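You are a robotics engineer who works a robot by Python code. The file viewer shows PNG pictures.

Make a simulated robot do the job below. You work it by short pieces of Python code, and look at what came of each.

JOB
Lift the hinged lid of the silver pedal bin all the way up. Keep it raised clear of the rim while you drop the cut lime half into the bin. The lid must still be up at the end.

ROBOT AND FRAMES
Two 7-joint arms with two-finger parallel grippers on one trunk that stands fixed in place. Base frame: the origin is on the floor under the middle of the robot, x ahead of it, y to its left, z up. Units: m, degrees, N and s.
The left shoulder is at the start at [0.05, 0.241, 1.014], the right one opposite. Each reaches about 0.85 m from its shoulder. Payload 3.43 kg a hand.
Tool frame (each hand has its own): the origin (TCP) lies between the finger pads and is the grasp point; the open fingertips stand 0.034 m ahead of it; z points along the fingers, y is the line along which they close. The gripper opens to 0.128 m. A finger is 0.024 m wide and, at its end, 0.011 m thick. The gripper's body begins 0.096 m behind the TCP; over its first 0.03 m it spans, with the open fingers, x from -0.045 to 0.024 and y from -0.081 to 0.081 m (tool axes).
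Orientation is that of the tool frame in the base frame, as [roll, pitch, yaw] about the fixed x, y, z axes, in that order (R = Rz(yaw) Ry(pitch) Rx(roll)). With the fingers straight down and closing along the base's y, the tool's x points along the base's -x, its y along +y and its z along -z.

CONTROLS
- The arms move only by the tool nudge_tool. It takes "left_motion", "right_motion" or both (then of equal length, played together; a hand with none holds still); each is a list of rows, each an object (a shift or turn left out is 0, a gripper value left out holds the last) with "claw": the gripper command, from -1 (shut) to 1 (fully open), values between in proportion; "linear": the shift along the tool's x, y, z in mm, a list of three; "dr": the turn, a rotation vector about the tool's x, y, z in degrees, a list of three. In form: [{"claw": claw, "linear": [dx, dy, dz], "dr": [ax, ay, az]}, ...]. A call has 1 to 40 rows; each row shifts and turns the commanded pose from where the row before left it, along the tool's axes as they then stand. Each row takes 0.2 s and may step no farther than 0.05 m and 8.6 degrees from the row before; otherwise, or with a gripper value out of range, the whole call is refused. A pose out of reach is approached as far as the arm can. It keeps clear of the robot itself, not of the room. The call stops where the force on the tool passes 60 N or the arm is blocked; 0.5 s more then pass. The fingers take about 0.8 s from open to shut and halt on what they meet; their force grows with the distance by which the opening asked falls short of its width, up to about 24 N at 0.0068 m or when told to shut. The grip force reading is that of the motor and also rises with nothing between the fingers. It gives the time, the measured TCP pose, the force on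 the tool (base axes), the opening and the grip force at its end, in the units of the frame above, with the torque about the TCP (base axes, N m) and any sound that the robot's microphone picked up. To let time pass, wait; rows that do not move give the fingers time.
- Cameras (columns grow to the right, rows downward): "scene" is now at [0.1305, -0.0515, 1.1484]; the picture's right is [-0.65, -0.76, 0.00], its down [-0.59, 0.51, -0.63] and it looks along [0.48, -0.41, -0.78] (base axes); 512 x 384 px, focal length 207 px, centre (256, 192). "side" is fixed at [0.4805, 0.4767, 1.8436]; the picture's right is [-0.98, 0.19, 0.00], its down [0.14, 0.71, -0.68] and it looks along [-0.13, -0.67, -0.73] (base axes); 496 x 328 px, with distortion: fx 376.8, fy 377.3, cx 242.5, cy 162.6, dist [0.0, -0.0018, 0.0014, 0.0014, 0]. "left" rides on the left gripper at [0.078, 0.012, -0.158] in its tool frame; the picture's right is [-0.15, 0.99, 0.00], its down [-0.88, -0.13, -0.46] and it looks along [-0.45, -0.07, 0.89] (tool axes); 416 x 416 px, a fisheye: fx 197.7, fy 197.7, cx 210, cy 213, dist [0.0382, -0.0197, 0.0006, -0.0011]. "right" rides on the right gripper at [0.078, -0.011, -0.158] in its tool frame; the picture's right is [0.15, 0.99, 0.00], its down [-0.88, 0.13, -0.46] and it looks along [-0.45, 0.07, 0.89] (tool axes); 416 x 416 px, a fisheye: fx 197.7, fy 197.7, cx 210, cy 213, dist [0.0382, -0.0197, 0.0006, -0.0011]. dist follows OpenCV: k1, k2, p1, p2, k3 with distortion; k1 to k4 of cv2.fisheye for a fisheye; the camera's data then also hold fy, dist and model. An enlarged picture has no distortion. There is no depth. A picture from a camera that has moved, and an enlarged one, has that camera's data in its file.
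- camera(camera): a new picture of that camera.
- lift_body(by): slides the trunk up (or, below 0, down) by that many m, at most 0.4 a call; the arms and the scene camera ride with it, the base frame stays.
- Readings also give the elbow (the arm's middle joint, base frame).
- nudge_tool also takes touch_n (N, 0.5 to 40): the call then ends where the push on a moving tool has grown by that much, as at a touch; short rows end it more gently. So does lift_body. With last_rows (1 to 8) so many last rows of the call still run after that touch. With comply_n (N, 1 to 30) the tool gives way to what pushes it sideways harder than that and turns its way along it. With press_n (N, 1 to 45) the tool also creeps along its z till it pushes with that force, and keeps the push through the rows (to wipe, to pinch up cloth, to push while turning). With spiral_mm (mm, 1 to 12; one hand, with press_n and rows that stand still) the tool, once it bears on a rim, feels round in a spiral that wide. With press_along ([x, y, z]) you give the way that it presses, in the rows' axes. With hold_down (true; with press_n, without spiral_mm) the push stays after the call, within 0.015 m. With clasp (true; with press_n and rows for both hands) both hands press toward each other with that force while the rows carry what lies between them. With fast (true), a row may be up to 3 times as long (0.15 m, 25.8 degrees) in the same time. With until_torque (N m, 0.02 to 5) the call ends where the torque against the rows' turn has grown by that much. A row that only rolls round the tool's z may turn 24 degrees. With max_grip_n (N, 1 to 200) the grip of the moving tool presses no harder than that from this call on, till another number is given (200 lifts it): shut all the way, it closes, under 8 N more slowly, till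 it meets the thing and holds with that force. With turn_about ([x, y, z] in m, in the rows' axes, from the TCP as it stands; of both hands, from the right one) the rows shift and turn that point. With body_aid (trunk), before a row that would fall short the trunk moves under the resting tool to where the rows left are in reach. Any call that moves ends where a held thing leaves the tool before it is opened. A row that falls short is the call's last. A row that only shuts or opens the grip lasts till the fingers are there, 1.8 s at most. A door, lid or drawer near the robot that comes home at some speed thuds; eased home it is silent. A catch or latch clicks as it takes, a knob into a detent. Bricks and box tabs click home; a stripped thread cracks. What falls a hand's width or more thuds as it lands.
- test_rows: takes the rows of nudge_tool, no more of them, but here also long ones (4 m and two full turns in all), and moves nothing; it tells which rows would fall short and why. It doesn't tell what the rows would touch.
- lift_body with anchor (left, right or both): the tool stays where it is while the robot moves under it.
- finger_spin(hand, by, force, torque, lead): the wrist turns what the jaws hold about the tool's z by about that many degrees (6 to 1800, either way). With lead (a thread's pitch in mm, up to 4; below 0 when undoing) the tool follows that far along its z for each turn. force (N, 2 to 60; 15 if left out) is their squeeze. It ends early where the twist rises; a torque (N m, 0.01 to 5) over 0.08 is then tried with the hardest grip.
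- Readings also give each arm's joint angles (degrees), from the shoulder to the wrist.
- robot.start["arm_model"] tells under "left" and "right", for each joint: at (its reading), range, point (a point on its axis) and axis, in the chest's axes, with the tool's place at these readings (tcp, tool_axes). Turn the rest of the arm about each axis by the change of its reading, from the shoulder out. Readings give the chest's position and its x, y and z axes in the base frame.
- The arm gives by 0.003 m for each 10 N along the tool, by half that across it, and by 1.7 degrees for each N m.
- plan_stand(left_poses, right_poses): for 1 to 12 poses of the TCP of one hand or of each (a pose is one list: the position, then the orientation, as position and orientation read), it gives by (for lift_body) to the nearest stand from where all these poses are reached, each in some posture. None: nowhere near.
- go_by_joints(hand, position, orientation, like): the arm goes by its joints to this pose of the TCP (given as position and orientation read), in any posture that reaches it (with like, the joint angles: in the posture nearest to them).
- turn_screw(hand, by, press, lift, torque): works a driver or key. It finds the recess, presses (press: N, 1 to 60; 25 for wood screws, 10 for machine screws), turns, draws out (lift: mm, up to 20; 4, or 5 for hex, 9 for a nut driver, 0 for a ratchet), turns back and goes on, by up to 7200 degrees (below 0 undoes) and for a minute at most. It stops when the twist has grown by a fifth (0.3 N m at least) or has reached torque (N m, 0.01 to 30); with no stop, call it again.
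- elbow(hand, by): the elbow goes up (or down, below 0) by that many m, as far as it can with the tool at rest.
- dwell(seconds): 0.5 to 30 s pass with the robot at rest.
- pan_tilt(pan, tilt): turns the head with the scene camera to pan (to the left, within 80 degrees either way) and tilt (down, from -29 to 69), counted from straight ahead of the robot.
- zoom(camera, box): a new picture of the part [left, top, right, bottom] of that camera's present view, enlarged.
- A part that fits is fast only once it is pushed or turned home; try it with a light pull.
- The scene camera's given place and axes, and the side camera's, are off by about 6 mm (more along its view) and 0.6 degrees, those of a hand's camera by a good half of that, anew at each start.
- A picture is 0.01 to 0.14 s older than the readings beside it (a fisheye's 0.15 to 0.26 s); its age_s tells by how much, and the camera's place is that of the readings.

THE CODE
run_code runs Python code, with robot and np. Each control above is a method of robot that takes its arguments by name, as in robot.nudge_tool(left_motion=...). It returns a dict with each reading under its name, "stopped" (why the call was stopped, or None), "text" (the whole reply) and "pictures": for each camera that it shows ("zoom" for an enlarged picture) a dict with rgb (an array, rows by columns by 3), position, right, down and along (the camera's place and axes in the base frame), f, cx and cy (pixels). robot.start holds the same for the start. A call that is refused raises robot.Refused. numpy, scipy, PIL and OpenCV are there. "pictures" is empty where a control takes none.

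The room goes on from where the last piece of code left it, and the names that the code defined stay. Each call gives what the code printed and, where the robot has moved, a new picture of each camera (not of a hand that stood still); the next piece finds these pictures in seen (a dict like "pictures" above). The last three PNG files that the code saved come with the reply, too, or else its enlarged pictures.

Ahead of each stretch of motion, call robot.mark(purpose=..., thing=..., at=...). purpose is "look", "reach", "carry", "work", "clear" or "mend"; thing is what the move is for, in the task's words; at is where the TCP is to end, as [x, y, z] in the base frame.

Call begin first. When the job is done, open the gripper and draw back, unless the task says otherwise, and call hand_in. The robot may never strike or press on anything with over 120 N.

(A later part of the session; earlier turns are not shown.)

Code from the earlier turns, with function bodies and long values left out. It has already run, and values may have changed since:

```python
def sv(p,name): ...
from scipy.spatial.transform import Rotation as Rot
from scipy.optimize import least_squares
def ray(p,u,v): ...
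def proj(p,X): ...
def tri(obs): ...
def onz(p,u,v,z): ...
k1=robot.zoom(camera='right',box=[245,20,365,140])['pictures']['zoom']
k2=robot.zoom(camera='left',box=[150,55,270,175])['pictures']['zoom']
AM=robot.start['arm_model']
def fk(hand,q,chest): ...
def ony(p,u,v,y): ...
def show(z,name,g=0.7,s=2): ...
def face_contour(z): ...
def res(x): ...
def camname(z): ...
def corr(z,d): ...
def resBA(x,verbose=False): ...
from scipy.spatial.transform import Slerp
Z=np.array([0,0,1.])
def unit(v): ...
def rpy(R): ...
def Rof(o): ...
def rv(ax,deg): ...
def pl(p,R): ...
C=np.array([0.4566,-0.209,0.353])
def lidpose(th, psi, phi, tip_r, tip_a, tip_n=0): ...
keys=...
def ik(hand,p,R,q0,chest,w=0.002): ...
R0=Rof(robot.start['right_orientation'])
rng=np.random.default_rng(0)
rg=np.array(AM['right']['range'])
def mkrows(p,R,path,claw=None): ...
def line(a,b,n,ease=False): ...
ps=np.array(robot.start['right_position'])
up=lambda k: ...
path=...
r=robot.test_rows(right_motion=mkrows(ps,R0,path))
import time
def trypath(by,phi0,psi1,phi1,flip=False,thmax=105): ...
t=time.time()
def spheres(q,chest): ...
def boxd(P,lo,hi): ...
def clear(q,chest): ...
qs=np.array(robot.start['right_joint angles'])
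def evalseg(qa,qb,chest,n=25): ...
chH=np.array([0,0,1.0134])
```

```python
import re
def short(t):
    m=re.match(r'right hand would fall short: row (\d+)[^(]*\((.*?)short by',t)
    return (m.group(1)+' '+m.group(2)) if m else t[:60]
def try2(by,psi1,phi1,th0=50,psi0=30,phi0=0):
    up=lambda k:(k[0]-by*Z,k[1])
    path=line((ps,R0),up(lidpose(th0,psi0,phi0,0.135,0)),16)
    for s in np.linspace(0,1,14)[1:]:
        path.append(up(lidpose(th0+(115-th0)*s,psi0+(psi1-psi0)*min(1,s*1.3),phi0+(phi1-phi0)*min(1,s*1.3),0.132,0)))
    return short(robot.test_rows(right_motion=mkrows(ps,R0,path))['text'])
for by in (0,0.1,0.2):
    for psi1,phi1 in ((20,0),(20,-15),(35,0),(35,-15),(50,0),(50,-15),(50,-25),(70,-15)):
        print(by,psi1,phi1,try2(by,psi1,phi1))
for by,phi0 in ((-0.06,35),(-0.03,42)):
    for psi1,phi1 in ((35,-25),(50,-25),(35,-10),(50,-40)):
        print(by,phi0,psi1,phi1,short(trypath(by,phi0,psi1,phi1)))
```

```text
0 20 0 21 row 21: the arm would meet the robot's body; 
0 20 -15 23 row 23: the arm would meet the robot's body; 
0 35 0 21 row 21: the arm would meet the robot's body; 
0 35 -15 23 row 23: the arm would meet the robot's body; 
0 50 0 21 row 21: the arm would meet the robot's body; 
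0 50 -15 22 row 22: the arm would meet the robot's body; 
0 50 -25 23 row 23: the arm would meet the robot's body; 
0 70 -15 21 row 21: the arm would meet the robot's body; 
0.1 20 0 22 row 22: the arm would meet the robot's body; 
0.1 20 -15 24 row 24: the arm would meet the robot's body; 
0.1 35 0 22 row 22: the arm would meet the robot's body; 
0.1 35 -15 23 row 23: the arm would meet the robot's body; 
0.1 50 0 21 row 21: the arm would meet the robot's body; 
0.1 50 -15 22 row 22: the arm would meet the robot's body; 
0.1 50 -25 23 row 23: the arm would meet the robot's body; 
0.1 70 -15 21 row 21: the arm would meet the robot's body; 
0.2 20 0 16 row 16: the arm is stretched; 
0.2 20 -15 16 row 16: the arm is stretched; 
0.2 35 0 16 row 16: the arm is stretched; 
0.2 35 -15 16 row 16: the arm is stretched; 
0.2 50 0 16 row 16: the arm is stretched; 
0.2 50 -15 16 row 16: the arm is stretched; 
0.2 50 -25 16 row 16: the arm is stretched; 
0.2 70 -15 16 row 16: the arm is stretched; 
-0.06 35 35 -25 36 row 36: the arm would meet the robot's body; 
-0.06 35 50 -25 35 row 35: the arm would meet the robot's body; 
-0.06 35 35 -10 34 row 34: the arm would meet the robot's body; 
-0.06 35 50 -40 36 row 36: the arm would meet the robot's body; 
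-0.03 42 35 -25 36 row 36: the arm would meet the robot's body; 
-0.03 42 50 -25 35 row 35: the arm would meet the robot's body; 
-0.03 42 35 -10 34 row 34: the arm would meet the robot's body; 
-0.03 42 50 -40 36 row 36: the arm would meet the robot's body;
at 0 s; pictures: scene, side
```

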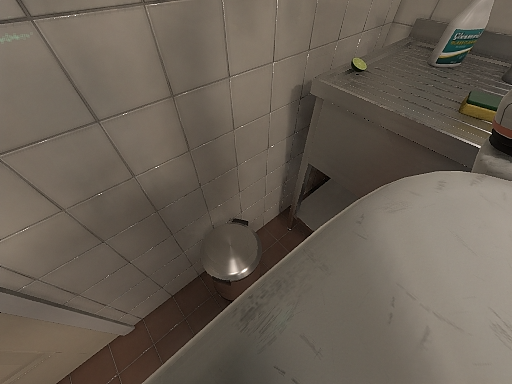

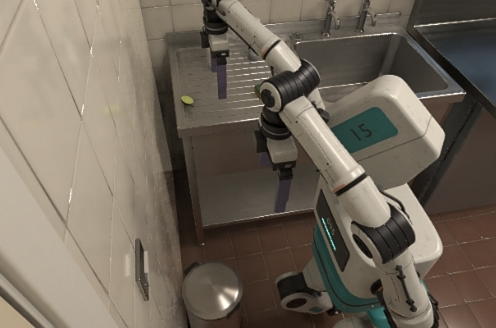

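```python
for by,phi0 in ((-0.185,10),(-0.13,20),(-0.1,28),(-0.06,38)):
    for psi1,phi1 in ((0,0),(25,0),(50,0),(50,20),(70,0),(70,20),(90,0),(90,20)):
        print(by,phi0,psi1,phi1,short(trypath(by,phi0,psi1,phi1,flip=True)))
```

```text
-0.185 10 0 0 27 row 27: joint 3, 6 at its end (1 is at the shoulder); 
-0.185 10 25 0 34 row 34: joint 3, 6 at its end (1 is at the shoulder); 
-0.185 10 50 0 33 row 33: the arm would meet the robot's body; 
-0.185 10 50 20 32 row 32: the arm would meet the robot's body; 
-0.185 10 70 0 32 row 32: the arm would meet the robot's body; 
-0.185 10 70 20 31 row 31: the arm would meet the robot's body; 
-0.185 10 90 0 32 row 32: the arm would meet the robot's body; 
-0.185 10 90 20 30 row 30: the arm would meet the robot's body; 
-0.13 20 0 0 28 row 28: joint 3, 6 at its end (1 is at the shoulder); 
-0.13 20 25 0 33 row 33: joint 3, 6 at its end (1 is at the shoulder); 
-0.13 20 50 0 33 row 33: the arm would meet the robot's body; 
-0.13 20 50 20 32 row 32: the arm would meet the robot's body; 
-0.13 20 70 0 32 row 32: the arm would meet the robot's body; 
-0.13 20 70 20 30 row 30: the arm would meet the robot's body; 
-0.13 20 90 0 31 row 31: the arm would meet the robot's body; 
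-0.13 20 90 20 30 row 30: the arm would meet the robot's body; 
-0.1 28 0 0 28 row 28: joint 3, 5 at its end (1 is at the shoulder); 
-0.1 28 25 0 33 row 33: joint 3, 6 at its end (1 is at the shoulder); 
-0.1 28 50 0 33 row 33: the arm would meet the robot's body; 
-0.1 28 50 20 31 row 31: the arm would meet the robot's body; 
-0.1 28 70 0 31 row 31: the arm would meet the robot's body; 
-0.1 28 70 20 30 row 30: the arm would meet the robot's body; 
-0.1 28 90 0 31 row 31: the arm would meet the robot's body; 
-0.1 28 90 20 29 row 29: the arm would meet the robot's body; 
-0.06 38 0 0 26 row 26: joint 3, 5 at its end (1 is at the shoulder); 
-0.06 38 25 0 32 row 32: joint 3, 5 at its end (1 is at the shoulder); 
-0.06 38 50 0 33 row 33: the arm would meet the robot's body; 
-0.06 38 50 20 30 row 30: the arm would meet the robot's body; 
-0.06 38 70 0 31 row 31: the arm would meet the robot's body; 
-0.06 38 70 20 29 row 29: the arm would meet the robot's body; 
-0.06 38 90 0 30 row 30: the arm would meet the robot's body; 
-0.06 38 90 20 29 row 29: the arm would meet the robot's body;
at 0 s; pictures: scene, side
```

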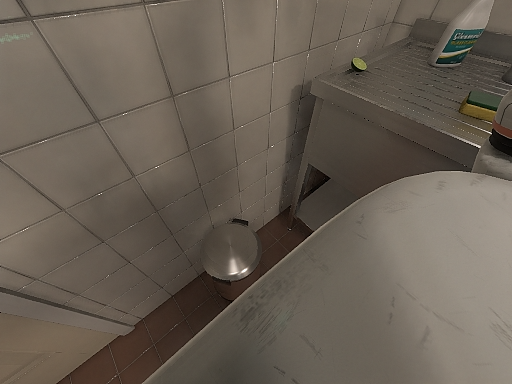

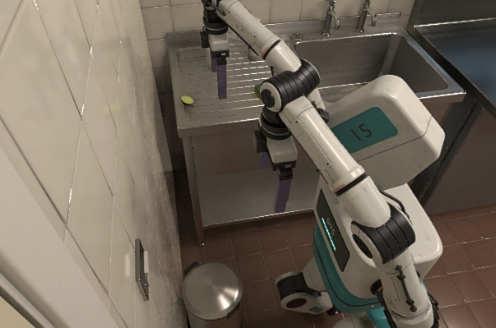

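```python
def spheres(q,chest,open_=True):
    p,R,J=fk('right',q,chest);S=[]
    for s in np.linspace(0.6,1,3):S.append((J[1]+(J[3]-J[1])*s,0.05))
    for s in np.linspace(0.25,1,4):S.append((J[3]+(J[5]-J[3])*s,0.045))
    for t,r in [((0,0,-0.18),0.045),((0.078,-0.011,-0.165),0.035),((-0.01,0.055,-0.12),0.04),((-0.01,-0.055,-0.12),0.04),((0,0.07,-0.04),0.018),((0,-0.07,-0.04),0.018),((0,0.07,0.024),0.014),((0,-0.07,0.024),0.014)]:
        S.append((p+R@np.array(t),r))
    return np.array([s[0] for s in S]),np.array([s[1] for s in S]),p
F=rv(Z,180)
def lp(*a,**k):
    p,R=lidpose(*a,**k);return p,R@F
pre=lp(0,0,28,0.141,-0.075,0.03)
print(pre[0],rpy(pre[1]))
out=[]
for chz in (1.0134,0.9134):
  ch=np.array([0,0,chz])
  for tgt in ([0.44,-0.37,0.55],[0.42,-0.33,0.55],[0.40,-0.35,0.55],[0.40,-0.32,0.6],[0.38,-0.35,0.65]):
    for phi in (28,45):
        R=lp(0,0,phi,0.141,0)[1];p=np.array(tgt)+(chz-1.0134)*Z
        for j3 in (50,30,10,-10):
            def f(q):
                pp,RR,_=fk('right',q,ch)
                return np.r_[(pp-p)*10,Rot.from_matrix(RR@R.T).as_rotvec()*3,np.radians(q[2]-j3)*0.3]
            r=least_squares(f,[0,20,j3,60,-60,60,-24],bounds=(rg[:,0],rg[:,1]))
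            if np.linalg.norm(r.fun[:6])<0.01:
                e=evalseg(qs,r.x,ch,15)
                if min(e[:2])>0.0: print(chz,tgt,phi,np.round(r.x),e)
```

```text
[ 0.4533 -0.3848  0.399 ] [-118.       -0.      -54.4024]
1.0134 [0.4, -0.35, 0.55] 28 [  -4.   -3.   50.   90. -116.   84.   -2.] [0.0135 0.0101 0.0218 0.1517 1.009 ]
1.0134 [0.4, -0.35, 0.55] 45 [   2.   -8.   50.  101. -141.   92.    7.] [ 0.0055  0.0328 -0.0044  0.176   1.0862]
1.0134 [0.4, -0.32, 0.6] 28 [  -4.   -9.   50.  104. -121.   89.    6.] [ 0.0363  0.0332 -0.011   0.1446  0.9657]
1.0134 [0.4, -0.32, 0.6] 45 [   4.  -14.   50.  113. -147.  100.   11.] [ 0.0232  0.0508 -0.0378  0.164   1.0449]
1.0134 [0.4, -0.32, 0.6] 45 [ -13.    7.   30.  113. -129.   81.   31.] [0.0223 0.0072 0.0394 0.1813 1.1278]
1.0134 [0.38, -0.35, 0.65] 28 [  -9.   -1.   50.  111. -113.   91.   16.] [0.0675 0.0005 0.0261 0.1601 0.9084]
1.0134 [0.38, -0.35, 0.65] 45 [   2.   -5.   50.  119. -138.  107.   20.] [0.0659 0.0194 0.0075 0.1488 0.9683]
0.9134 [0.4, -0.35, 0.55] 45 [   2.   -8.   50.  101. -141.   92.    7.] [ 0.0055  0.0296 -0.0044  0.176   1.0862]
0.9134 [0.4, -0.32, 0.6] 28 [  -4.   -9.   50.  104. -121.   89.    6.] [ 0.0363  0.0112 -0.011   0.1446  0.9657]
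0.9134 [0.4, -0.32, 0.6] 45 [   4.  -14.   50.  113. -147.  100.   11.] [ 0.0232  0.0412 -0.0378  0.164   1.0449]
0.9134 [0.38, -0.35, 0.65] 45 [   2.   -5.   50.  119. -138.  107.   20.] [0.0659 0.0086 0.0075 0.1488 0.9683]
at 0 s; pictures: none, as the robot has not moved
```

```python
print(tri([(k1,302.5,280),(k2,161,120)]),tri([(k1,372.5,292.5),(k2,332.5,87)]))
print('screw',tri([(k1,168,295.5),(k2,146.5,160)]))
def ikj3(p,R,j3,q0,ch):
    def f(q):
        pp,RR,_=fk('right',q,ch)
        return np.r_[(pp-p)*10,Rot.from_matrix(RR@R.T).as_rotvec()*3,np.radians(q[2]-j3)*0.3]
    r=least_squares(f,q0,bounds=(rg[:,0],rg[:,1]));return r.x,np.linalg.norm(r.fun[:6])
for by,th,psi,phi in ((0,70,32,0),(0,75,33,0),(0.1,75,33,0),(0.1,80,33,0)):
    ch=chH+by*Z
    q,e=ikj3(*lidpose(th,psi,phi,0.132,0),146,[90,-10,146,110,120,90,60],ch);print(np.round(q),e,fk('right',q,ch)[2][3]-ch,clear(q,ch)[2])
# fast batched model
m=AM['right'];AX=np.array([unit(a) for a in m['axis']]);PT=np.array(m['point']);AT=np.array(m['at'])
KK=[np.array([[0,-a[2],a[1]],[a[2],0,-a[0]],[-a[1],a[0],0]]) for a in AX]
def fkb(Q,ch):
    n=len(Q);R=np.tile(np.eye(3),(n,1,1));t=np.zeros((n,3));J=[]
    for i in range(7):
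        J.append(R@PT[i]+t+ch);a=np.radians(Q[:,i]-AT[i])[:,None,None]
        Ri=np.eye(3)+np.sin(a)*KK[i]+(1-np.cos(a))*(KK[i]@KK[i])
        t=t+np.einsum('nij,nj->ni',R,PT[i]-Ri@PT[i]);R=R@Ri
    return R@np.array(m['tcp'])+t+ch,R@np.array(m['tool_axes']).T,J
TS=[((0,0,-0.18),0.045),((0.078,-0.011,-0.165),0.035),((-0.01,0.055,-0.12),0.04),((-0.01,-0.055,-0.12),0.04),((0,0.07,-0.04),0.018),((0,-0.07,-0.04),0.018),((0,0.07,0.024),0.014),((0,-0.07,0.024),0.014)]
def clearb(Q,ch):
    p,R,J=fkb(Q,ch)
    S=[(J[1]+(J[3]-J[1])*s,0.05) for s in (0.6,0.8,1)]+[(J[3]+(J[5]-J[3])*s,0.045) for s in (.25,.5,.75,1)]+[(p+R@np.array(t),r) for t,r in TS]
    P_=np.concatenate([s[0] for s in S]);r=np.repeat([s[1] for s in S],len(Q))
    wall=0.594-P_[:,0]-r;sink=boxd(P_,[-0.9,-1.3,0],[0.51,-0.6,0.9])-r
    body=boxd(P_,[-0.15,-0.13,ch[2]-0.3],[0.11,0.13,ch[2]+0.3])-r-0.05
    leg=boxd(P_,[-0.15,-0.19,0],[0.21,0.19,0.5])-r
    bn=np.hypot(np.maximum(np.linalg.norm(P_[:,:2]-C[:2],axis=1)-0.13,0),np.maximum(P_[:,2]-0.39,0))-r
    return np.array([v.reshape(len(S),-1).min(0) for v in (wall,sink,body,leg,bn)]),p,R
print(clearb(qs[None],chH)[0].T)
```

```text
(array([ 0.1468, -0.0539,  1.0124]), array([0.0033, 0.0033])) (array([0.1468, 0.0416, 1.0164]), array([0.0036, 0.0036]))
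screw (array([ 0.1354, -0.0805,  0.8338]), array([0.003, 0.003]))
[ 83. -15. 146. 111. 141. 101.  34.] 9.56596296430492e-15 [ 0.3487 -0.1729 -0.0512] 0.04417811927382813
[ 84. -22. 146. 118. 148. 102.  31.] 5.474647757214914e-13 [ 0.3381 -0.1348 -0.0471] 0.03315888431647378
[ 68. -18. 146.  98. 154.  95.  30.] 2.183483555474137e-11 [ 0.3216 -0.1571 -0.1252] 0.025830007579213388
[ 68. -23. 147. 103. 161.  96.  25.] 0.01996922008378991 [ 0.3131 -0.1301 -0.1223] 0.017989051485119492
[[0.1832 0.2716 0.0309 0.6343 0.7658]]
at 0 s; pictures: none, as the robot has not moved
```

```python
MARG=np.array([0.06,0.055,0.02,0.04,0.06])[:,None]
def opt(K,goal,ch,j3max,init,wg):
    def path(x):
        W=np.vstack([qs,x.reshape(K,7)]);n=24//K
        return np.vstack([W[0]]+[W[i]+(W[i+1]-W[i])*np.linspace(0,1,n+1)[1:,None] for i in range(K)])
    def f(x):
        Q=path(x);c,p,R=clearb(Q,ch)
        dR=Rot.from_matrix(np.einsum('nji,njk->nik',R[:-1],R[1:])).as_rotvec()
        return np.r_[(np.maximum(MARG-c,0)*30).ravel(),np.diff(p,axis=0).ravel()*4.9,dR.ravel()*0.7,(p[-1]-goal[0])*wg,Rot.from_matrix(R[-1].T@goal[1]).as_rotvec()*wg*0.15,max(Q[-1,2]-j3max,0)*0.1,np.maximum(-10-Q[:,1],0)*0.1]
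    r=least_squares(f,init.ravel(),bounds=(np.tile(rg[:,0]+5,K),np.tile(rg[:,1]-5,K)),max_nfev=60)
    Q=path(r.x);c,p,R=clearb(Q,ch)
    dR=Rot.from_matrix(np.einsum('nji,njk->nik',R[:-1],R[1:])).magnitude()
    print('K',K,'cost',round(r.cost,3),np.round(r.x.reshape(K,7)).tolist(),'clr',c.min(1),'len',round(np.linalg.norm(np.diff(p,axis=0),axis=1).sum(),2),'rot',round(np.degrees(dR.sum())),'end',p[-1],R[-1][:,2],round(np.degrees(Rot.from_matrix(R[-1].T@goal[1]).magnitude())))
    return r.x.reshape(K,7),p,R
sol={}
for flip in (1,0):
    goal=(np.array([0.44,-0.39,0.53]),lidpose(0,0,28,0.141,0)[1]@rv(Z,180*flip))
    for nm,qe in (('a',np.array([-6,25,10,70,-50,55,-28+180*(1-flip)])),('b',np.array([-6,25,10,70,130,-55,-28+180*flip]))):
        print(flip,nm)
        sol[flip,nm,1]=opt(1,goal,chH,15,qe,2.5)
        sol[flip,nm,2]=opt(2,goal,chH,0,np.array([(qs+qe)/2,qe]),10)
```

```text
1 a
K 1 cost 1.022 [[-9.0, 2.0, 15.0, 91.0, -28.0, 74.0, -25.0]] clr [0.0581 0.0532 0.0197 0.1593 0.22  ] len 0.78 rot 227 end [ 0.4208 -0.2428  0.8287] [0.5003 0.3872 0.7745] 79
K 2 cost 0.855 [[17.0, 2.0, 31.0, 84.0, -7.0, 109.0, 27.0], [-19.0, 40.0, 0.0, 81.0, -54.0, 35.0, -14.0]] clr [0.0585 0.0527 0.0253 0.1855 0.0735] len 0.99 rot 290 end [ 0.4356 -0.37    0.5417] [ 0.7709  0.4864 -0.4113] 5
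1 b
K 1 cost 1.344 [[32.0, -2.0, 16.0, 139.0, -49.0, -110.0, 167.0]] clr [0.0592 0.0538 0.0169 0.2151 0.3333] len 0.97 rot 232 end [ 0.3854 -0.4705  0.9132] [ 0.396  -0.7214 -0.5681] 89
K 2 cost 0.87 [[-7.0, 3.0, -10.0, 101.0, 81.0, 110.0, 126.0], [-24.0, 49.0, -9.0, 88.0, 147.0, -15.0, 156.0]] clr [0.0585 0.0544 0.0179 0.1515 0.085 ] len 0.92 rot 298 end [ 0.4253 -0.388   0.5376] [ 0.8157  0.3329 -0.4732] 12
0 a
K 1 cost 0.875 [[-19.0, 9.0, -18.0, 98.0, 64.0, 81.0, 54.0]] clr [0.0584 0.0537 0.0194 0.0923 0.209 ] len 0.73 rot 204 end [ 0.3667 -0.3621  0.7366] [ 0.5272 -0.729   0.4365] 107
K 2 cost 0.865 [[5.0, 6.0, 18.0, 84.0, 22.0, 105.0, 98.0], [-18.0, 40.0, 0.0, 75.0, -44.0, 39.0, 157.0]] clr [0.0584 0.0543 0.0309 0.1765 0.0774] len 0.96 rot 314 end [ 0.4339 -0.3856  0.5392] [ 0.799   0.4876 -0.3519] 8
0 b
K 1 cost 0.875 [[-19.0, 9.0, -17.0, 98.0, 63.0, 80.0, 57.0]] clr [0.0585 0.0538 0.0194 0.0914 0.2091] len 0.73 rot 204 end [ 0.3672 -0.3626  0.736 ] [ 0.5305 -0.7259  0.4378] 107
K 2 cost 0.892 [[-10.0, 3.0, -8.0, 99.0, 55.0, 106.0, 45.0], [-24.0, 43.0, 0.0, 89.0, 114.0, -22.0, 3.0]] clr [0.0587 0.0544 0.0184 0.1429 0.0869] len 0.95 rot 310 end [ 0.4286 -0.3872  0.541 ] [ 0.7955  0.3426 -0.4998] 11
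at 0 s; pictures: none, as the robot has not moved
```

```python
def try3(by,tab,flip=False,thmax=115):
    F_=rv(Z,180*flip);tab=np.array(tab,float)
    up=lambda k:(k[0]-by*Z,k[1]@F_)
    g=lambda th,ta=0:lidpose(th,np.interp(th,tab[:,0],tab[:,1]),np.interp(th,tab[:,0],tab[:,2]),0.138,-0.015+ta)
    path=line((ps,R0),up(g(0,-0.06)),9)+[up(g(0))]
    ths=np.arange(5,thmax+1,5)
    path+=[up(g(t)) for t in ths]
    t=robot.test_rows(right_motion=mkrows(ps,R0,path))['text']
    m=re.match(r'right hand would fall short: row (\d+)[^(]*\((.*?)short by',t)
    return ('th=%d '%((int(m.group(1))-10)*5)+m.group(2)) if m else t[:60]
for by,psi0,phi0 in ((-0.185,0,10),(-0.185,15,20),(-0.14,5,22)):
    for psim,psi1,phi1 in ((25,0,-45),(25,0,-60),(25,20,-45),(30,30,-60),(30,45,-45),(35,60,-60),(45,90,-45),(45,90,-60)):
        print(by,psi0,phi0,'|',psim,psi1,phi1,try3(by,[(0,psi0,phi0),(45,psim,-5),(90,psi1,phi1),(115,psi1,phi1-15)]))
```

```text
-0.185 0 10 | 25 0 -45 th=65 row 23: joint 3, 6 at its end (1 is at the shoulder); 
-0.185 0 10 | 25 0 -60 th=60 row 22: joint 3, 6 at its end (1 is at the shoulder); 
-0.185 0 10 | 25 20 -45 th=100 row 30: the arm would meet the robot's body; 
-0.185 0 10 | 30 30 -60 th=100 row 30: the arm would meet the robot's body; 
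-0.185 0 10 | 30 45 -45 th=90 row 28: the arm would meet the robot's body; 
-0.185 0 10 | 35 60 -60 th=95 row 29: the arm would meet the robot's body; 
-0.185 0 10 | 45 90 -45 th=80 row 26: the arm would meet the robot's body; 
-0.185 0 10 | 45 90 -60 th=95 row 29: the arm would meet the robot's body; 
-0.185 15 20 | 25 0 -45 th=65 row 23: joint 3, 6 at its end (1 is at the shoulder); 
-0.185 15 20 | 25 0 -60 th=60 row 22: joint 3, 6 at its end (1 is at the shoulder); 
-0.185 15 20 | 25 20 -45 th=100 row 30: the arm would meet the robot's body; 
-0.185 15 20 | 30 30 -60 th=100 row 30: the arm would meet the robot's body; 
-0.185 15 20 | 30 45 -45 th=90 row 28: the arm would meet the other arm; 
-0.185 15 20 | 35 60 -60 th=95 row 29: the arm would meet the robot's body; 
-0.185 15 20 | 45 90 -45 th=80 row 26: the arm would meet the robot's body; 
-0.185 15 20 | 45 90 -60 th=90 row 28: the arm would meet the robot's body; 
-0.14 5 22 | 25 0 -45 th=60 row 22: joint 3, 6 at its end (1 is at the shoulder); 
-0.14 5 22 | 25 0 -60 th=55 row 21: joint 3, 6 at its end (1 is at the shoulder); 
-0.14 5 22 | 25 20 -45 th=100 row 30: the arm would meet the robot's body; 
-0.14 5 22 | 30 30 -60 th=105 row 31: the arm would meet the robot's body; 
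-0.14 5 22 | 30 45 -45 th=95 row 29: the arm would meet the robot's body; 
-0.14 5 22 | 35 60 -60 th=100 row 30: the arm would meet the robot's body; 
-0.14 5 22 | 45 90 -45 th=75 row 25: the arm would meet the robot's body; 
-0.14 5 22 | 45 90 -60 th=95 row 29: the arm would meet the robot's body;
at 0 s; pictures: scene, side
```

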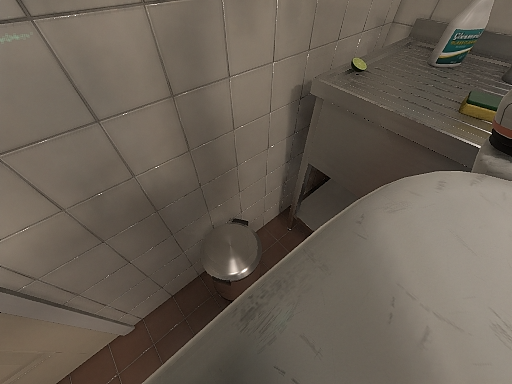

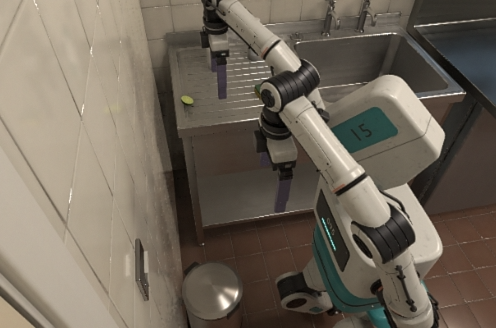

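```python
def opt2(goal,ch,j3max,init,wr=0.2):
    # rows from the start to qa (j3=146), joints from qa to qb, rows on to the goal
    def parts(x):
        qa=x[:7].copy();qb=x[7:]
        Q=qa+(qb-qa)*np.linspace(0,1,13)[:,None];c,p,R=clearb(Q,ch)
        dR=Rot.from_matrix(np.einsum('nji,njk->nik',R[:-1],R[1:])).magnitude()
        dp=np.linalg.norm(np.diff(p,axis=0),axis=1)
        L=[np.linalg.norm(p[0]-ps),dp.sum(),np.linalg.norm(p[-1]-goal[0])]
        T=[Rot.from_matrix(R0.T@R[0]).magnitude(),dR.sum(),Rot.from_matrix(R[-1].T@goal[1]).magnitude()]
        return Q,c,p,R,np.array(L),np.array(T)
    def f(x):
        Q,c,p,R,L,T=parts(x)
        return np.r_[(np.maximum(MARG-c,0)*30).ravel(),L.sum()+0.3*L[1]+wr*(T.sum()+0.3*T[1]),(x[2]-146)*0.1,max(Q[-1,2]-j3max,0)*0.1,np.maximum(-10-Q[:,1],0)*0.1,max(10-x[5],0)*0.1,max(20-x[4],0)*0.1]
    lo=np.tile(rg[:,0]+8,2);hi=np.tile(rg[:,1]-8,2);hi[2]=147;lo[3]=lo[10]=25
    from scipy.optimize import minimize
    r=minimize(lambda y:(f(y*50)**2).sum(),np.clip(init,lo+1,hi-1)/50,bounds=list(zip(lo/50,hi/50)),method='SLSQP',options={'maxiter':120})
    Q,c,p,R,L,T=parts(r.x*50)
    print(round(r.fun,2),np.round(Q[0]),np.round(Q[-1]),'clr',np.round(c.min(1),3),'L',np.round(L,2),'T',np.round(np.degrees(T)),'\n    ',p[0],R[0][:,2],p[-1],R[-1][:,2])
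    return r.x*50
for flip in (0,1):
  for gz,phi in ((0.49,28),):
    goal=(np.array([0.45,-0.385,gz]),lidpose(0,0,phi,0.141,0)[1]@rv(Z,180*flip))
    for qa,qb in (([65,10,146,45,30,15,100],[15,25,10,45,0,15,100-120*flip]),([120,15,146,60,40,70,100],[0,20,10,70,-20,40,100-120*flip]),([65,10,146,55,150,60,120],[15,25,10,45,150,-30,0]),([65,10,146,55,150,60,-60],[15,25,10,45,150,-30,-150])):
        print(flip,end=' ');opt2(goal,chH,15,np.array(qa+qb,float))
```

```text
0 4.78 [  32.    6.  144.   25.   94.    9. -164.] [ 10.   6.  16.  25. 138.  39. -79.] clr [0.209 0.052 0.033 0.086 0.057] L [0.96 0.18 0.31] T [82. 19. 83.] 
     [ 0.2995 -0.4315  0.2402] [ 0.1172 -0.2114 -0.9704] [ 0.2657 -0.4465  0.2532] [-0.0512 -0.4632 -0.8848]
0 3.82 [162.   0. 145. 136.  26.  57. 131.] [162.  68.  16. 136.  24. 100.  19.] clr [0.277 0.085 0.019 0.305 0.42 ] L [0.42 0.28 0.64] T [27. 84. 10.] 
     [ 0.2233 -0.2895  0.8429] [-0.206   0.3897 -0.8976] [-0.0125 -0.2722  0.925 ] [ 0.7045  0.4021 -0.5848]
0 3.31 [  59.    6.  145.   25.   23.   84. -164.] [  36.   10.   16.   25.  156.  105. -163.] clr [0.057 0.054 0.058 0.182 0.059] L [0.74 0.16 0.14] T [ 58.  32. 107.] 
     [ 0.3152 -0.4081  0.4697] [-0.7476 -0.1564 -0.6455] [ 0.3128 -0.4171  0.4634] [-0.734  -0.1401 -0.6646]
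0 3.24 [ 59.   7. 145.  25.  32.  81. 158.] [ 35.   7.  17.  25. 156. 103. 164.] clr [0.058 0.054 0.048 0.14  0.06 ] L [0.75 0.16 0.14] T [ 43.  31. 111.] 
     [ 0.3293 -0.3927  0.4551] [-0.685  -0.0244 -0.7282] [ 0.3173 -0.385   0.4449] [-0.708  -0.1401 -0.6922]
1 7.24 [ 33.   4. 144.  25.  19.   6. -87.] [ 21.   0.  16.  45. -50. -58.  75.] clr [0.057 0.05  0.016 0.098 0.051] L [0.96 0.27 0.11] T [ 85.  69. 171.] 
     [ 0.2996 -0.4374  0.2453] [ 0.0861 -0.3334 -0.9389] [ 0.4517 -0.4512  0.4007] [ 0.0772 -0.6271 -0.7751]
1 4.14 [162.   0. 143.  69.  19. 107. 139.] [102. -11.  17. 136.  45. 107. -12.] clr [0.137 0.102 0.02  0.514 0.622] L [0.13 0.36 0.66] T [16. 77. 98.] 
     [ 0.3906 -0.3667  1.1271] [-0.0735  0.2179 -0.9732] [ 0.1227 -0.4059  1.0611] [ 0.0208 -0.4962 -0.868 ]
1 6.09 [  32.    7.  144.   25.   88.    9. -164.] [ 11.   5.  16.  25. 140.  47. -82.] clr [0.216 0.054 0.031 0.077 0.057] L [0.96 0.17 0.31] T [ 77.  23. 167.] 
     [ 0.291  -0.442   0.2411] [ 0.0941 -0.225  -0.9698] [ 0.2424 -0.4395  0.2597] [-0.1817 -0.4673 -0.8652]
1 3.57 [ 60.  10. 145.  25.  43.  75. 123.] [ 35.   6.  17.  25. 156.  93. 114.] clr [0.057 0.054 0.046 0.162 0.06 ] L [0.76 0.19 0.12] T [ 44.  39. 118.] 
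     [ 0.3638 -0.3889  0.4418] [-0.5367  0.1182 -0.8355] [ 0.3484 -0.3866  0.4173] [-0.5743 -0.1835 -0.7978]
at 0 s; pictures: none, as the robot has not moved
```

```python
from scipy.optimize import minimize
TS=[((0,0,-0.18),0.045),((0.078,-0.011,-0.165),0.035),((-0.01,0.055,-0.12),0.04),((-0.01,-0.055,-0.12),0.04),((0,0.025,-0.04),0.018),((0,-0.025,-0.04),0.018),((0,0.022,0.024),0.014),((0,-0.022,0.024),0.014)]
MARG=np.array([0.06,0.055,0.025,0.04,0.045])[:,None]
def opt3(goal,ch,j3max,init,wr=0.15):
    def parts(x):
        qa=x[:7].copy();qb=x[7:]
        Q=qa+(qb-qa)*np.linspace(0,1,13)[:,None];c,p,R=clearb(Q,ch)
        dR=Rot.from_matrix(np.einsum('nji,njk->nik',R[:-1],R[1:])).magnitude()
        dp=np.linalg.norm(np.diff(p,axis=0),axis=1)
        L=[np.linalg.norm(p[0]-ps-(ch-chH)),dp.sum(),np.linalg.norm(p[-1]-goal[0])]
        T=[Rot.from_matrix(R0.T@R[0]).magnitude(),dR.sum(),Rot.from_matrix(R[-1].T@goal[1]).magnitude()]
        return Q,c,p,R,np.array(L),np.array(T)
    def f(x):
        Q,c,p,R,L,T=parts(x)
        return np.r_[(np.maximum(MARG-c,0)*30).ravel(),L.sum()+wr*(T.sum()),(x[2]-146)*0.1,np.maximum(-8-Q[:,1],0)*0.1]
    lo=np.tile(rg[:,0]+8,2);hi=np.tile(rg[:,1]-8,2);hi[2]=147;lo[3]=lo[10]=28;hi[9]=j3max;lo[11]=-70;hi[11]=40;lo[12]=0;lo[5]=5;lo[4]=10
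    r=minimize(lambda y:(f(y*50)**2).sum(),np.clip(init,lo+1,hi-1)/50,bounds=list(zip(lo/50,hi/50)),method='SLSQP',options={'maxiter':150})
    Q,c,p,R,L,T=parts(r.x*50)
    print(round(r.fun,2),np.round(Q[0]),np.round(Q[-1]),'clr',np.round(c.min(1),3),'L',np.round(L,2),'T',np.round(np.degrees(T)),'\n    ',p[0],R[0][:,2],p[-1],R[-1][:,2],'minz',p[:,2].min())
    return r.x*50
SOL={}
for flip in (0,1):
    goal=(np.array([0.455,-0.383,0.40]),lidpose(0,0,30,0.141,0)[1]@rv(Z,180*flip))
    for i,(qa,qb) in enumerate((([65,10,146,45,30,15,100],[15,25,10,45,0,15,140-160*flip]),([90,15,146,50,40,50,100],[0,20,10,50,-20,30,140-160*flip]),([55,10,146,40,130,30,140],[15,25,10,45,-30,30,140-160*flip]),([55,10,146,40,40,20,-140],[15,25,10,45,-30,30,-150+100*flip]))):
        print(flip,end=' ');SOL[flip,i]=opt3(goal,chH,15,np.array(qa+qb,float))
```

```text
0 5.1 [ 34.   1. 144.  28. 156.   5.  11.] [ -0.   2.  15.  28.  40.  18. 134.] clr [0.21  0.052 0.019 0.049 0.043] L [0.97 0.29 0.2 ] T [ 47. 129. 122.] 
     [ 0.3263 -0.3855  0.2388] [ 0.2184 -0.2181 -0.9512] [ 0.3197 -0.3836  0.2585] [ 0.576  -0.381  -0.7232] minz 0.23875129530964723
0 2.68 [ -58.   52.  145.  132.   10.  107. -100.] [152.  51.  15. 136.  -0. 107.  25.] clr [0.314 0.053 0.02  0.402 0.507] L [0.43 0.08 0.77] T [56. 73.  0.] 
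     [ 0.0107 -0.2455  1.0708] [ 0.1714  0.7796 -0.6024] [ 0.0185 -0.2458  1.0232] [ 0.7042  0.5041 -0.5   ] minz 1.0232288242696195
0 4.11 [  30.   -1.  144.   28.   10.    5. -154.] [ -2.   2.  15.  28.  40.   0. -29.] clr [0.26  0.048 0.018 0.044 0.043] L [0.99 0.34 0.27] T [17. 56. 62.] 
     [ 0.2522 -0.383   0.223 ] [ 0.0348 -0.2896 -0.9565] [ 0.2632 -0.3303  0.2138] [ 0.4175 -0.1477 -0.8966] minz 0.21376017889909216
0 5.11 [ 59. -10. 144.  28.  10. 107. 164.] [ 27.  -2.  15.  28.  40. 107. 110.] clr [0.056 0.047 0.014 0.119 0.119] L [0.67 0.39 0.32] T [ 79.  84. 138.] 
     [ 0.2826 -0.3185  0.5537] [-0.893  -0.3892 -0.2258] [ 0.4463 -0.4371  0.7125] [ 0.0333 -0.7422  0.6694] minz 0.5537038483077674
1 4.15 [  31.   -1.  144.   28.   10.    5. -164.] [  1.   2.  15.  28. -18.   0. -41.] clr [0.217 0.048 0.017 0.047 0.042] L [0.99 0.35 0.23] T [18. 58. 80.] 
     [ 0.2623 -0.3811  0.2253] [ 0.0481 -0.2892 -0.9561] [ 0.3127 -0.3369  0.2294] [ 0.4729 -0.1549 -0.8674] minz 0.22528395198587536
1 3.62 [ 162.   14.  146.  123.   10.  107. -159.] [ 162.   61.   15.  136.   15.  107. -162.] clr [0.239 0.055 0.057 0.431 0.567] L [0.35 0.17 0.73] T [ 93. 144.  11.] 
     [ 0.1566 -0.2716  0.9873] [-0.6503  0.6998 -0.2957] [ 0.0121 -0.2788  0.967 ] [ 0.7897  0.3699 -0.4895] minz 0.9605184357683305
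1 4.12 [  31.   -1.  144.   28.   10.    5. -164.] [   1.    2.   15.   28.   40.    0. -100.] clr [0.22  0.049 0.018 0.046 0.042] L [0.99 0.35 0.23] T [18. 57. 80.] 
     [ 0.2626 -0.3821  0.2255] [ 0.0484 -0.2902 -0.9557] [ 0.3114 -0.3363  0.2289] [ 0.4713 -0.1544 -0.8684] minz 0.22554745367202278
1 4.12 [  31.   -1.  144.   28.   10.    5. -164.] [   1.    2.   15.   28.   40.    0. -100.] clr [0.22  0.049 0.018 0.046 0.042] L [0.99 0.35 0.23] T [18. 57. 80.] 
     [ 0.2626 -0.3821  0.2255] [ 0.0484 -0.2902 -0.9558] [ 0.3114 -0.3363  0.2289] [ 0.4712 -0.1543 -0.8684] minz 0.22554350332467887
at 0 s; pictures: none, as the robot has not moved
```

```python
def opt4(goal,ch,j3max,init,wr=0.15):
    def parts(x):
        qa=x[:7].copy();qb=x[7:]
        Q=qa+(qb-qa)*np.linspace(0,1,13)[:,None];c,p,R=clearb(Q,ch)
        dR=Rot.from_matrix(np.einsum('nji,njk->nik',R[:-1],R[1:])).magnitude()
        dp=np.linalg.norm(np.diff(p,axis=0),axis=1)
        L=[np.linalg.norm(p[0]-ps-(ch-chH)),dp.sum(),np.linalg.norm(p[-1]-goal[0])]
        T=[Rot.from_matrix(R0.T@R[0]).magnitude(),dR.sum(),Rot.from_matrix(R[-1].T@goal[1]).magnitude()]
        return Q,c,p,R,np.array(L),np.array(T)
    def f(x):
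        Q,c,p,R,L,T=parts(x)
        return np.r_[(np.maximum(MARG-c,0)*30).ravel(),L.sum()+wr*(T.sum()),(x[2]-146)*0.1,np.maximum(-8-Q[:,1],0)*0.1]
    lo=np.tile(rg[:,0]+8,2);hi=np.tile(rg[:,1]-8,2);hi[2]=147;lo[3]=lo[10]=28;hi[9]=j3max;lo[11]=0;hi[11]=140;hi[12]=-20;lo[5]=5;lo[4]=10
    r=minimize(lambda y:(f(y*50)**2).sum(),np.clip(init,lo+1,hi-1)/50,bounds=list(zip(lo/50,hi/50)),method='SLSQP',options={'maxiter':150})
    Q,c,p,R,L,T=parts(r.x*50)
    print(round(r.fun,2),np.round(Q[0]),np.round(Q[-1]),'clr',np.round(c.min(1),3),'L',np.round(L,2),'T',np.round(np.degrees(T)),'\n    ',p[0],R[0][:,2],p[-1],R[-1][:,2],'minz',p[:,2].min())
    return r.x*50
for flip in (0,1):
  for gz in (0.42,0.5):
    goal=(np.array([0.455,-0.383,gz]),lidpose(0,0,30,0.141,0)[1]@rv(Z,180*flip))
    for i,(qa,qb) in enumerate((([80,15,146,85,30,15,100],[10,20,10,45,110,-55,-20+170*flip]),([120,15,146,95,30,50,120],[0,20,10,70,90,-55,-20+170*flip]),([65,10,146,50,20,30,-150],[10,20,10,45,110,-55,-30-120*flip]))):
        print(flip,gz,end=' ');SOL[flip,gz,i]=opt4(goal,chH,15,np.array(qa+qb,float))
```

```text
0 0.42 4.69 [-58.  82. 144. 136. 147.   5. 111.] [ 92.  82.  15. 116. 136. -75. 125.] clr [0.445 0.055 0.025 0.504 0.643] L [0.44 0.12 0.97] T [142.  51.  41.] 
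     [ 0.0727 -0.2239  1.434 ] [0.078  0.6068 0.791 ] [ 0.1215 -0.2521  1.3262] [0.5593 0.8214 0.1121] minz 1.3262233325251749
0 0.42 4.56 [-58.  74. 144. 109.  10. 107. -92.] [ -36.  118.   15.  136.    0.  -20. -164.] clr [0.083 0.055 0.023 0.355 0.406] L [0.39 0.81 0.46] T [ 64. 109.   5.] 
     [ 0.0104 -0.3026  1.1807] [-0.0019  0.8974 -0.4412] [ 0.4684 -0.1907  0.8416] [ 0.7046  0.4964 -0.507 ] minz 0.841551266639133
0 0.42 5.36 [ 34.  -0. 144.  28.  10.   5. 164.] [-10.   9.  15.  28. 140. -46. -13.] clr [0.215 0.053 0.023 0.065 0.041] L [0.96 0.35 0.22] T [ 41. 186.  66.] 
     [ 0.3078 -0.3968  0.242 ] [ 0.1031 -0.3074 -0.946 ] [ 0.2845 -0.3213  0.301 ] [ 0.828   0.1841 -0.5297] minz 0.2419842652740577
0 0.5 4.38 [-58.  82. 144. 136. 148.   5. 110.] [ 91.  82.  15. 116. 136. -76. 124.] clr [0.441 0.055 0.025 0.504 0.643] L [0.44 0.13 0.9 ] T [142.  52.  41.] 
     [ 0.0725 -0.2238  1.4341] [0.078  0.6067 0.7911] [ 0.1256 -0.2526  1.3248] [0.5624 0.8205 0.1029] minz 1.3247869819367972
0 0.5 4.26 [-58.  74. 144. 109.  10. 107. -92.] [ -36.  117.   15.  136.    0.  -20. -164.] clr [0.082 0.055 0.023 0.357 0.409] L [0.39 0.81 0.39] T [ 64. 109.   5.] 
     [ 0.0102 -0.3025  1.1806] [-0.0014  0.8971 -0.4419] [ 0.4695 -0.1917  0.8442] [ 0.7099  0.4964 -0.4997] minz 0.8442070608857044
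0 0.5 5.6 [ 34.  -0. 144.  28.  10.   5. 164.] [-10.   9.  15.  28. 140. -51. -13.] clr [0.213 0.052 0.023 0.072 0.042] L [0.97 0.36 0.26] T [ 41. 187.  65.] 
     [ 0.3053 -0.3956  0.2409] [ 0.0999 -0.3057 -0.9469] [ 0.2829 -0.3216  0.314 ] [ 0.8488  0.2199 -0.4809] minz 0.24089077480430898
1 0.42 10.94 [162.   0. 142. 116. 156.   5.  16.] [162.   4.  15. 136.   0. -20. 138.] clr [0.078 0.052 0.019 0.572 0.605] L [0.26 1.08 1.1 ] T [ 58. 118. 145.] 
     [ 0.4764 -0.5554  0.9904] [ 0.6038 -0.5462 -0.5806] [-0.3691 -0.359   1.1456] [-0.9659 -0.2007 -0.1635] minz 0.9885295104912641
1 0.42 11.25 [162.   0. 140. 131. 156.  83.  40.] [ 43.  -9.  15. 109. 140. -20. 164.] clr [0.055 0.055 0.013 0.257 0.364] L [0.15 1.16 0.85] T [110. 200. 112.] 
     [ 0.497  -0.4424  1.1477] [ 0.9365 -0.1445  0.3197] [ 0.4885 -0.3042  1.2682] [ 0.2379 -0.08    0.968 ] minz 0.9901802851721351
1 0.42 4.74 [ 34.   2. 145.  28.  10.   5. -82.] [ 25.  11.  15.  34.   0. -56. 112.] clr [0.06  0.052 0.031 0.087 0.042] L [0.96 0.37 0.08] T [ 81.  91. 119.] 
     [ 0.2953 -0.4282  0.2449] [ 0.0836 -0.3378 -0.9375] [ 0.4463 -0.4174  0.3488] [ 0.0645 -0.088  -0.994 ] minz 0.24489122906500982
1 0.5 10.61 [162.   0. 142. 116. 156.   5.  16.] [162.   3.  15. 136.   0. -20. 138.] clr [0.078 0.052 0.02  0.572 0.604] L [0.26 1.08 1.05] T [ 58. 118. 145.] 
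     [ 0.4767 -0.5551  0.99  ] [ 0.6044 -0.5449 -0.5812] [-0.3687 -0.3591  1.1469] [-0.9652 -0.2058 -0.1613] minz 0.9884219113610367
1 0.5 10.74 [162.   0. 140. 132. 156.  83.  40.] [ 43.  -9.  15. 109. 140. -20. 164.] clr [0.055 0.055 0.013 0.258 0.365] L [0.15 1.16 0.77] T [110. 200. 112.] 
     [ 0.497  -0.4413  1.1477] [ 0.9362 -0.1418  0.3216] [ 0.4879 -0.3041  1.2701] [ 0.2344 -0.0801  0.9688] minz 0.9900686927672625
1 0.5 4.02 [ 34.   0. 144.  28.  10.   5. 164.] [ -8.   6.  15.  28. 140. -32. 122.] clr [0.22  0.052 0.024 0.089 0.042] L [0.97 0.34 0.3 ] T [40. 72. 35.] 
     [ 0.3062 -0.3969  0.2415] [ 0.0999 -0.3053 -0.947 ] [ 0.2755 -0.324   0.2621] [ 0.7293  0.0734 -0.6803] minz 0.2414758738776317
at 0 s; pictures: none, as the robot has not moved
```

```python
TS=[((0,0,-0.18),0.045),((0.078,-0.011,-0.165),0.035),((-0.01,0.055,-0.12),0.04),((-0.01,-0.055,-0.12),0.04),((0,0.07,-0.04),0.018),((0,-0.07,-0.04),0.018),((0,0.07,0.024),0.014),((0,-0.07,0.024),0.014)]
MARG=np.array([0.05,0.05,0.02,0.04,0.06])[:,None]
def opt5(K,goal,ch,j3max,init,wg,wr):
    def path(x):
        W=np.vstack([qs,x.reshape(K,7)]);n=24//K
        return np.vstack([W[0]]+[W[i]+(W[i+1]-W[i])*np.linspace(0,1,n+1)[1:,None] for i in range(K)])
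    def f(x):
        Q=path(x);c,p,R=clearb(Q,ch)
        dR=Rot.from_matrix(np.einsum('nji,njk->nik',R[:-1],R[1:])).magnitude()
        dp=np.linalg.norm(np.diff(p,axis=0),axis=1)
        return np.r_[(np.maximum(MARG-c,0)*30).ravel(),np.diff(p,axis=0).ravel()*4.9,dR*wr,(p[-1]-goal[0])*wg,Rot.from_matrix(R[-1].T@goal[1]).as_rotvec()*wg*0.15,max(Q[-1,2]-j3max,0)*0.1,np.maximum(-8-Q[:,1],0)*0.1,max(Q[-1,4]-30,0)*0.1,max(5-Q[-1,5],0)*0.1]
    r=least_squares(f,np.clip(init,rg[:,0]+6,rg[:,1]-6).ravel(),bounds=(np.tile(rg[:,0]+5,K),np.tile(rg[:,1]-5,K)),max_nfev=80)
    Q=path(r.x);c,p,R=clearb(Q,ch)
    dR=Rot.from_matrix(np.einsum('nji,njk->nik',R[:-1],R[1:])).magnitude()
    s=' '.join(map(str,['cost',round(r.cost,3),np.round(r.x.reshape(K,7)).astype(int).tolist(),'clr',np.round(c.min(1),3),'len',round(np.linalg.norm(np.diff(p,axis=0),axis=1).sum(),2),'rot',round(np.degrees(dR.sum())),'upmax',round(R[:,2,2].max(),2),'end',p[-1],round(np.degrees(Rot.from_matrix(R[-1].T@goal[1]).magnitude()))]))
    return r.cost,s,r.x.reshape(K,7),p,R
best={}
for gz in (0.5,):
  goal=(np.array([0.445,-0.388,gz]),lp(0,0,28,0.141,0)[1])
  for K,wr in ((1,1.0),(2,0.7),(2,1.5),(2,3)):
    o=[]
    for i in range(6):
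        qe=np.array([-6,25,10,60,-50,40,-28.])
        init=np.array([qs+(qe-qs)*(k+1)/K for k in range(K)])+rng.normal(0,25,(K,7))
        o.append(opt5(K,goal,chH,10,init,8,wr))
    o.sort(key=lambda a:a[0]);best[K,wr]=o[0]
    print(K,wr,o[0][1]);print('     ',o[2][1])
```

```text
1 1.0 cost 3.477 [[-13, 60, -48, 84, 32, 70, -76]] clr [0.041 0.042 0.031 0.133 0.165] len 1.41 rot 253 upmax 0.96 end [ 0.3416 -0.2866  0.6475] 42
      cost 3.785 [[-29, 0, 14, 101, -66, 49, 3]] clr [0.039 0.034 0.014 0.073 0.16 ] len 1.07 rot 282 upmax 1.0 end [ 0.392  -0.1976  0.6311] 40
2 0.7 cost 0.827 [[21, 0, 40, 81, -18, 110, 33], [-14, 30, 10, 75, -71, 47, -8]] clr [0.049 0.049 0.02  0.187 0.06 ] len 0.97 rot 289 upmax 0.91 end [ 0.4398 -0.372   0.5248] 3
      cost 0.828 [[21, 0, 40, 81, -20, 110, 27], [-14, 30, 10, 75, -71, 46, -9]] clr [0.049 0.049 0.02  0.187 0.06 ] len 0.97 rot 288 upmax 0.9 end [ 0.4398 -0.3725  0.5243] 4
2 1.5 cost 1.749 [[23, 2, 35, 80, -10, 110, 17], [-10, 28, 10, 66, -58, 56, -21]] clr [0.052 0.048 0.028 0.196 0.059] len 0.96 rot 277 upmax 0.93 end [ 0.4403 -0.3598  0.5347] 13
      cost 1.749 [[22, 3, 35, 80, -9, 110, 16], [-10, 28, 10, 66, -58, 56, -21]] clr [0.053 0.048 0.028 0.195 0.059] len 0.96 rot 276 upmax 0.93 end [ 0.4403 -0.3597  0.5347] 13
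2 3 cost 4.488 [[34, 29, 10, 92, 1, 110, -10], [3, 25, 10, 39, -48, 86, -44]] clr [0.049 0.048 0.031 0.221 0.08 ] len 1.24 rot 232 upmax 0.72 end [ 0.4252 -0.3348  0.5554] 36
      cost 4.488 [[34, 29, 10, 92, 1, 110, -10], [3, 25, 10, 40, -49, 85, -44]] clr [0.049 0.048 0.031 0.221 0.08 ] len 1.25 rot 232 upmax 0.72 end [ 0.4253 -0.3346  0.5554] 35
at 0 s; pictures: none, as the robot has not moved
```

```python
for by,psi0,phi0 in ((-0.15,5,20),(-0.11,0,28)):
    for psi1,phi1 in ((15,-35),(15,-45),(15,-55),(25,-45),(25,-55),(30,-65),(45,-70),(45,-80)):
        print(by,psi0,phi0,'|',psi1,phi1,try3(by,[(0,psi0,phi0),(40,25,5),(70,max(35,psi1),-20),(100,psi1,phi1),(115,psi1,phi1-10)]))
```

```text
-0.15 5 20 | 15 -35 th=100 row 30: joint 3, 6 at its end (1 is at the shoulder); 
-0.15 5 20 | 15 -45 th=100 row 30: the arm would meet the robot's body; 
-0.15 5 20 | 15 -55 th=105 row 31: the arm would meet the robot's body; 
-0.15 5 20 | 25 -45 th=100 row 30: the arm would meet the robot's body; 
-0.15 5 20 | 25 -55 th=100 row 30: the arm would meet the robot's body; 
-0.15 5 20 | 30 -65 th=100 row 30: the arm would meet the robot's body; 
-0.15 5 20 | 45 -70 th=100 row 30: the arm would meet the robot's body; 
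-0.15 5 20 | 45 -80 th=105 row 31: the arm would meet the robot's body; 
-0.11 0 28 | 15 -35 th=100 row 30: joint 3, 6 at its end (1 is at the shoulder); 
-0.11 0 28 | 15 -45 th=105 row 31: the arm would meet the robot's body; 
-0.11 0 28 | 15 -55 th=105 row 31: the arm would meet the robot's body; 
-0.11 0 28 | 25 -45 th=100 row 30: the arm would meet the robot's body; 
-0.11 0 28 | 25 -55 th=100 row 30: the arm would meet the robot's body; 
-0.11 0 28 | 30 -65 th=105 row 31: the arm would meet the robot's body; 
-0.11 0 28 | 45 -70 th=100 row 30: the arm would meet the robot's body; 
-0.11 0 28 | 45 -80 th=105 row 31: the arm would meet the robot's body;
at 0 s; pictures: scene, side
```

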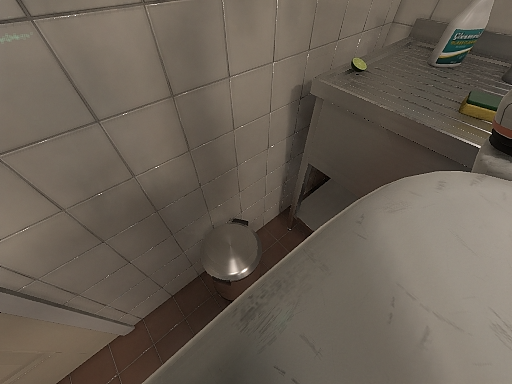

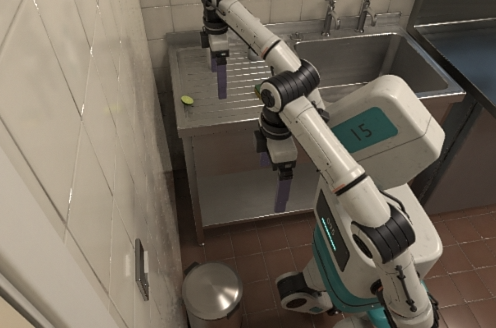

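```python
def ease(n):
    S=np.linspace(0,1,n+1)[1:];return 0.45*S+0.55*(1-np.cos(np.pi*S))/2
pre=lidpose(0,0,20,0.141,-0.072,0.02)
g1=(pre[0]+0.15*Z,pre[1])
sl=Slerp([0,1],Rot.from_matrix([R0,g1[1]]))
path1=[]
for s in ease(20):
    R=sl(min(s,1)).as_matrix()
    path1.append((ps+(g1[0]-ps)*s+np.array([0.0,0.07,0])*np.sin(np.pi*s),R))
q=qs.copy()
for p,R in path1:
    q,e=ik('right',p,R,q,chH,0.02)
    q2,e2=ikj3(p,R,146.5,q,chH)
    J=fk('right',q2,chH)[2]
    print(p,np.round(q),'w',J[5],'e',J[3],np.round(clearb(np.array([q,q2]),chH)[0].min(1),3))
rows1=mkrows(ps,R0,path1,np.interp(np.arange(20),[0,8],[0.8,-0.5]))
print(max(np.linalg.norm(r['linear']) for r in rows1),max(np.linalg.norm(r['dr']) for r in rows1))
print(robot.test_rows(right_motion=rows1)['text'])
```

```text
[ 0.3626 -0.4589  1.1852] [157.   0. 119.  56.  23. 112. 131.] w [ 0.359  -0.4648  1.4211] e [ 0.1319 -0.3048  1.3062] [0.182 0.255 0.023 0.635 0.762]
[ 0.3657 -0.4491  1.1635] [158.  -2. 120.  63.  25. 108. 132.] w [ 0.3574 -0.4636  1.3989] e [ 0.1218 -0.2993  1.31  ] [0.18  0.235 0.015 0.636 0.742]
[ 0.3694 -0.4376  1.1374] [158.  -5. 121.  71.  28. 103. 133.] w [ 0.3557 -0.4621  1.3718] e [ 0.1192 -0.2861  1.3129] [0.177 0.213 0.008 0.636 0.719]
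[ 0.3736 -0.4246  1.1073] [159.  -7. 122.  79.  31.  98. 133.] w [ 0.353  -0.4604  1.3397] e [ 0.119  -0.2734  1.3146] [0.175 0.191 0.001 0.627 0.688]
[ 0.3783 -0.4109  1.0736] [159.  -8. 123.  87.  35.  93. 133.] w [ 0.3493 -0.4587  1.3027] e [ 0.1189 -0.2659  1.3153] [ 0.173  0.171 -0.004  0.598  0.648]
[ 0.3835 -0.397   1.0366] [158.  -9. 124.  95.  39.  87. 133.] w [ 0.3446 -0.4573  1.2613] e [ 0.1189 -0.2661  1.3153] [ 0.171  0.157 -0.006  0.568  0.604]
[ 0.3891 -0.3837  0.997 ] [157.  -8. 126. 102.  44.  81. 131.] w [ 0.3391 -0.4566  1.2157] e [ 0.1191 -0.277   1.3141] [ 0.169  0.154 -0.004  0.528  0.557]
[ 0.395  -0.3719  0.9554] [156.  -6. 129. 109.  50.  75. 128.] w [ 0.3329 -0.4571  1.1664] e [ 0.1189 -0.3023  1.3101] [0.161 0.147 0.004 0.485 0.509]
[ 0.401  -0.3623  0.9123] [153.  -2. 132. 114.  57.  69. 124.] w [ 0.3262 -0.4589  1.1142] e [ 0.1223 -0.3384  1.2994] [0.152 0.125 0.018 0.442 0.46 ]
[ 0.4072 -0.3554  0.8686] [150.   4. 135. 117.  65.  63. 118.] w [ 0.3194 -0.4621  1.0599] e [ 0.1435 -0.3638  1.283 ] [0.143 0.108 0.039 0.403 0.411]
[ 0.4133 -0.3515  0.8248] [145.  12. 139. 119.  72.  59. 110.] w [ 0.3125 -0.4668  1.0043] e [ 0.1745 -0.3854  1.2587] [0.134 0.106 0.064 0.367 0.363]
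[ 0.4194 -0.3505  0.7818] [140.  20. 143. 117.  79.  57. 102.] w [ 0.3058 -0.4727  0.9486] e [ 0.2196 -0.3923  1.2252] [0.126 0.091 0.091 0.337 0.316]
[ 0.4252 -0.3519  0.7401] [131.  26. 147. 114.  87.  59.  95.] w [ 0.2994 -0.4793  0.8939] e [ 0.2722 -0.3832  1.1775] [0.119 0.076 0.11  0.314 0.272]
[ 0.4308 -0.3554  0.7005] [115.  23. 147. 109.  98.  73.  92.] w [ 0.2936 -0.4862  0.8411] e [ 0.3141 -0.3678  1.1168] [0.112 0.069 0.111 0.298 0.23 ]
[ 0.436  -0.3602  0.6636] [102.  20. 147. 103. 108.  84.  94.] w [ 0.2885 -0.4928  0.7914] e [ 0.3368 -0.3536  1.0535] [0.106 0.062 0.111 0.288 0.192]
[ 0.4408 -0.3656  0.6298] [ 90.  18. 147.  96. 117.  92.  97.] w [ 0.2841 -0.4988  0.7457] e [ 0.3429 -0.3432  0.9961] [0.101 0.056 0.108 0.263 0.158]
[ 0.445  -0.3711  0.5997] [ 81.  16. 147.  88. 125.  97. 101.] w [ 0.2805 -0.5039  0.7046] e [ 0.3382 -0.3369  0.9479] [0.097 0.051 0.103 0.243 0.129]
[ 0.4487 -0.3762  0.5737] [ 73.  16. 147.  80. 132.  99. 106.] w [ 0.2777 -0.508   0.669 ] e [ 0.3275 -0.3339  0.909 ] [0.093 0.047 0.098 0.228 0.104]
[ 0.4517 -0.3806  0.5519] [ 66.  16. 147.  73. 138. 100. 110.] w [ 0.2755 -0.5111  0.6391] e [ 0.3142 -0.3334  0.8785] [0.09  0.044 0.093 0.219 0.085]
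[ 0.4542 -0.3842  0.5346] [ 61.  16. 147.  67. 143. 100. 113.] w [ 0.2739 -0.5133  0.6154] e [ 0.3007 -0.3344  0.8555] [0.088 0.042 0.09  0.212 0.07 ]
44.72267916629444 5.682286409854663
every row is in reach
at 0 s; pictures: scene, side
```

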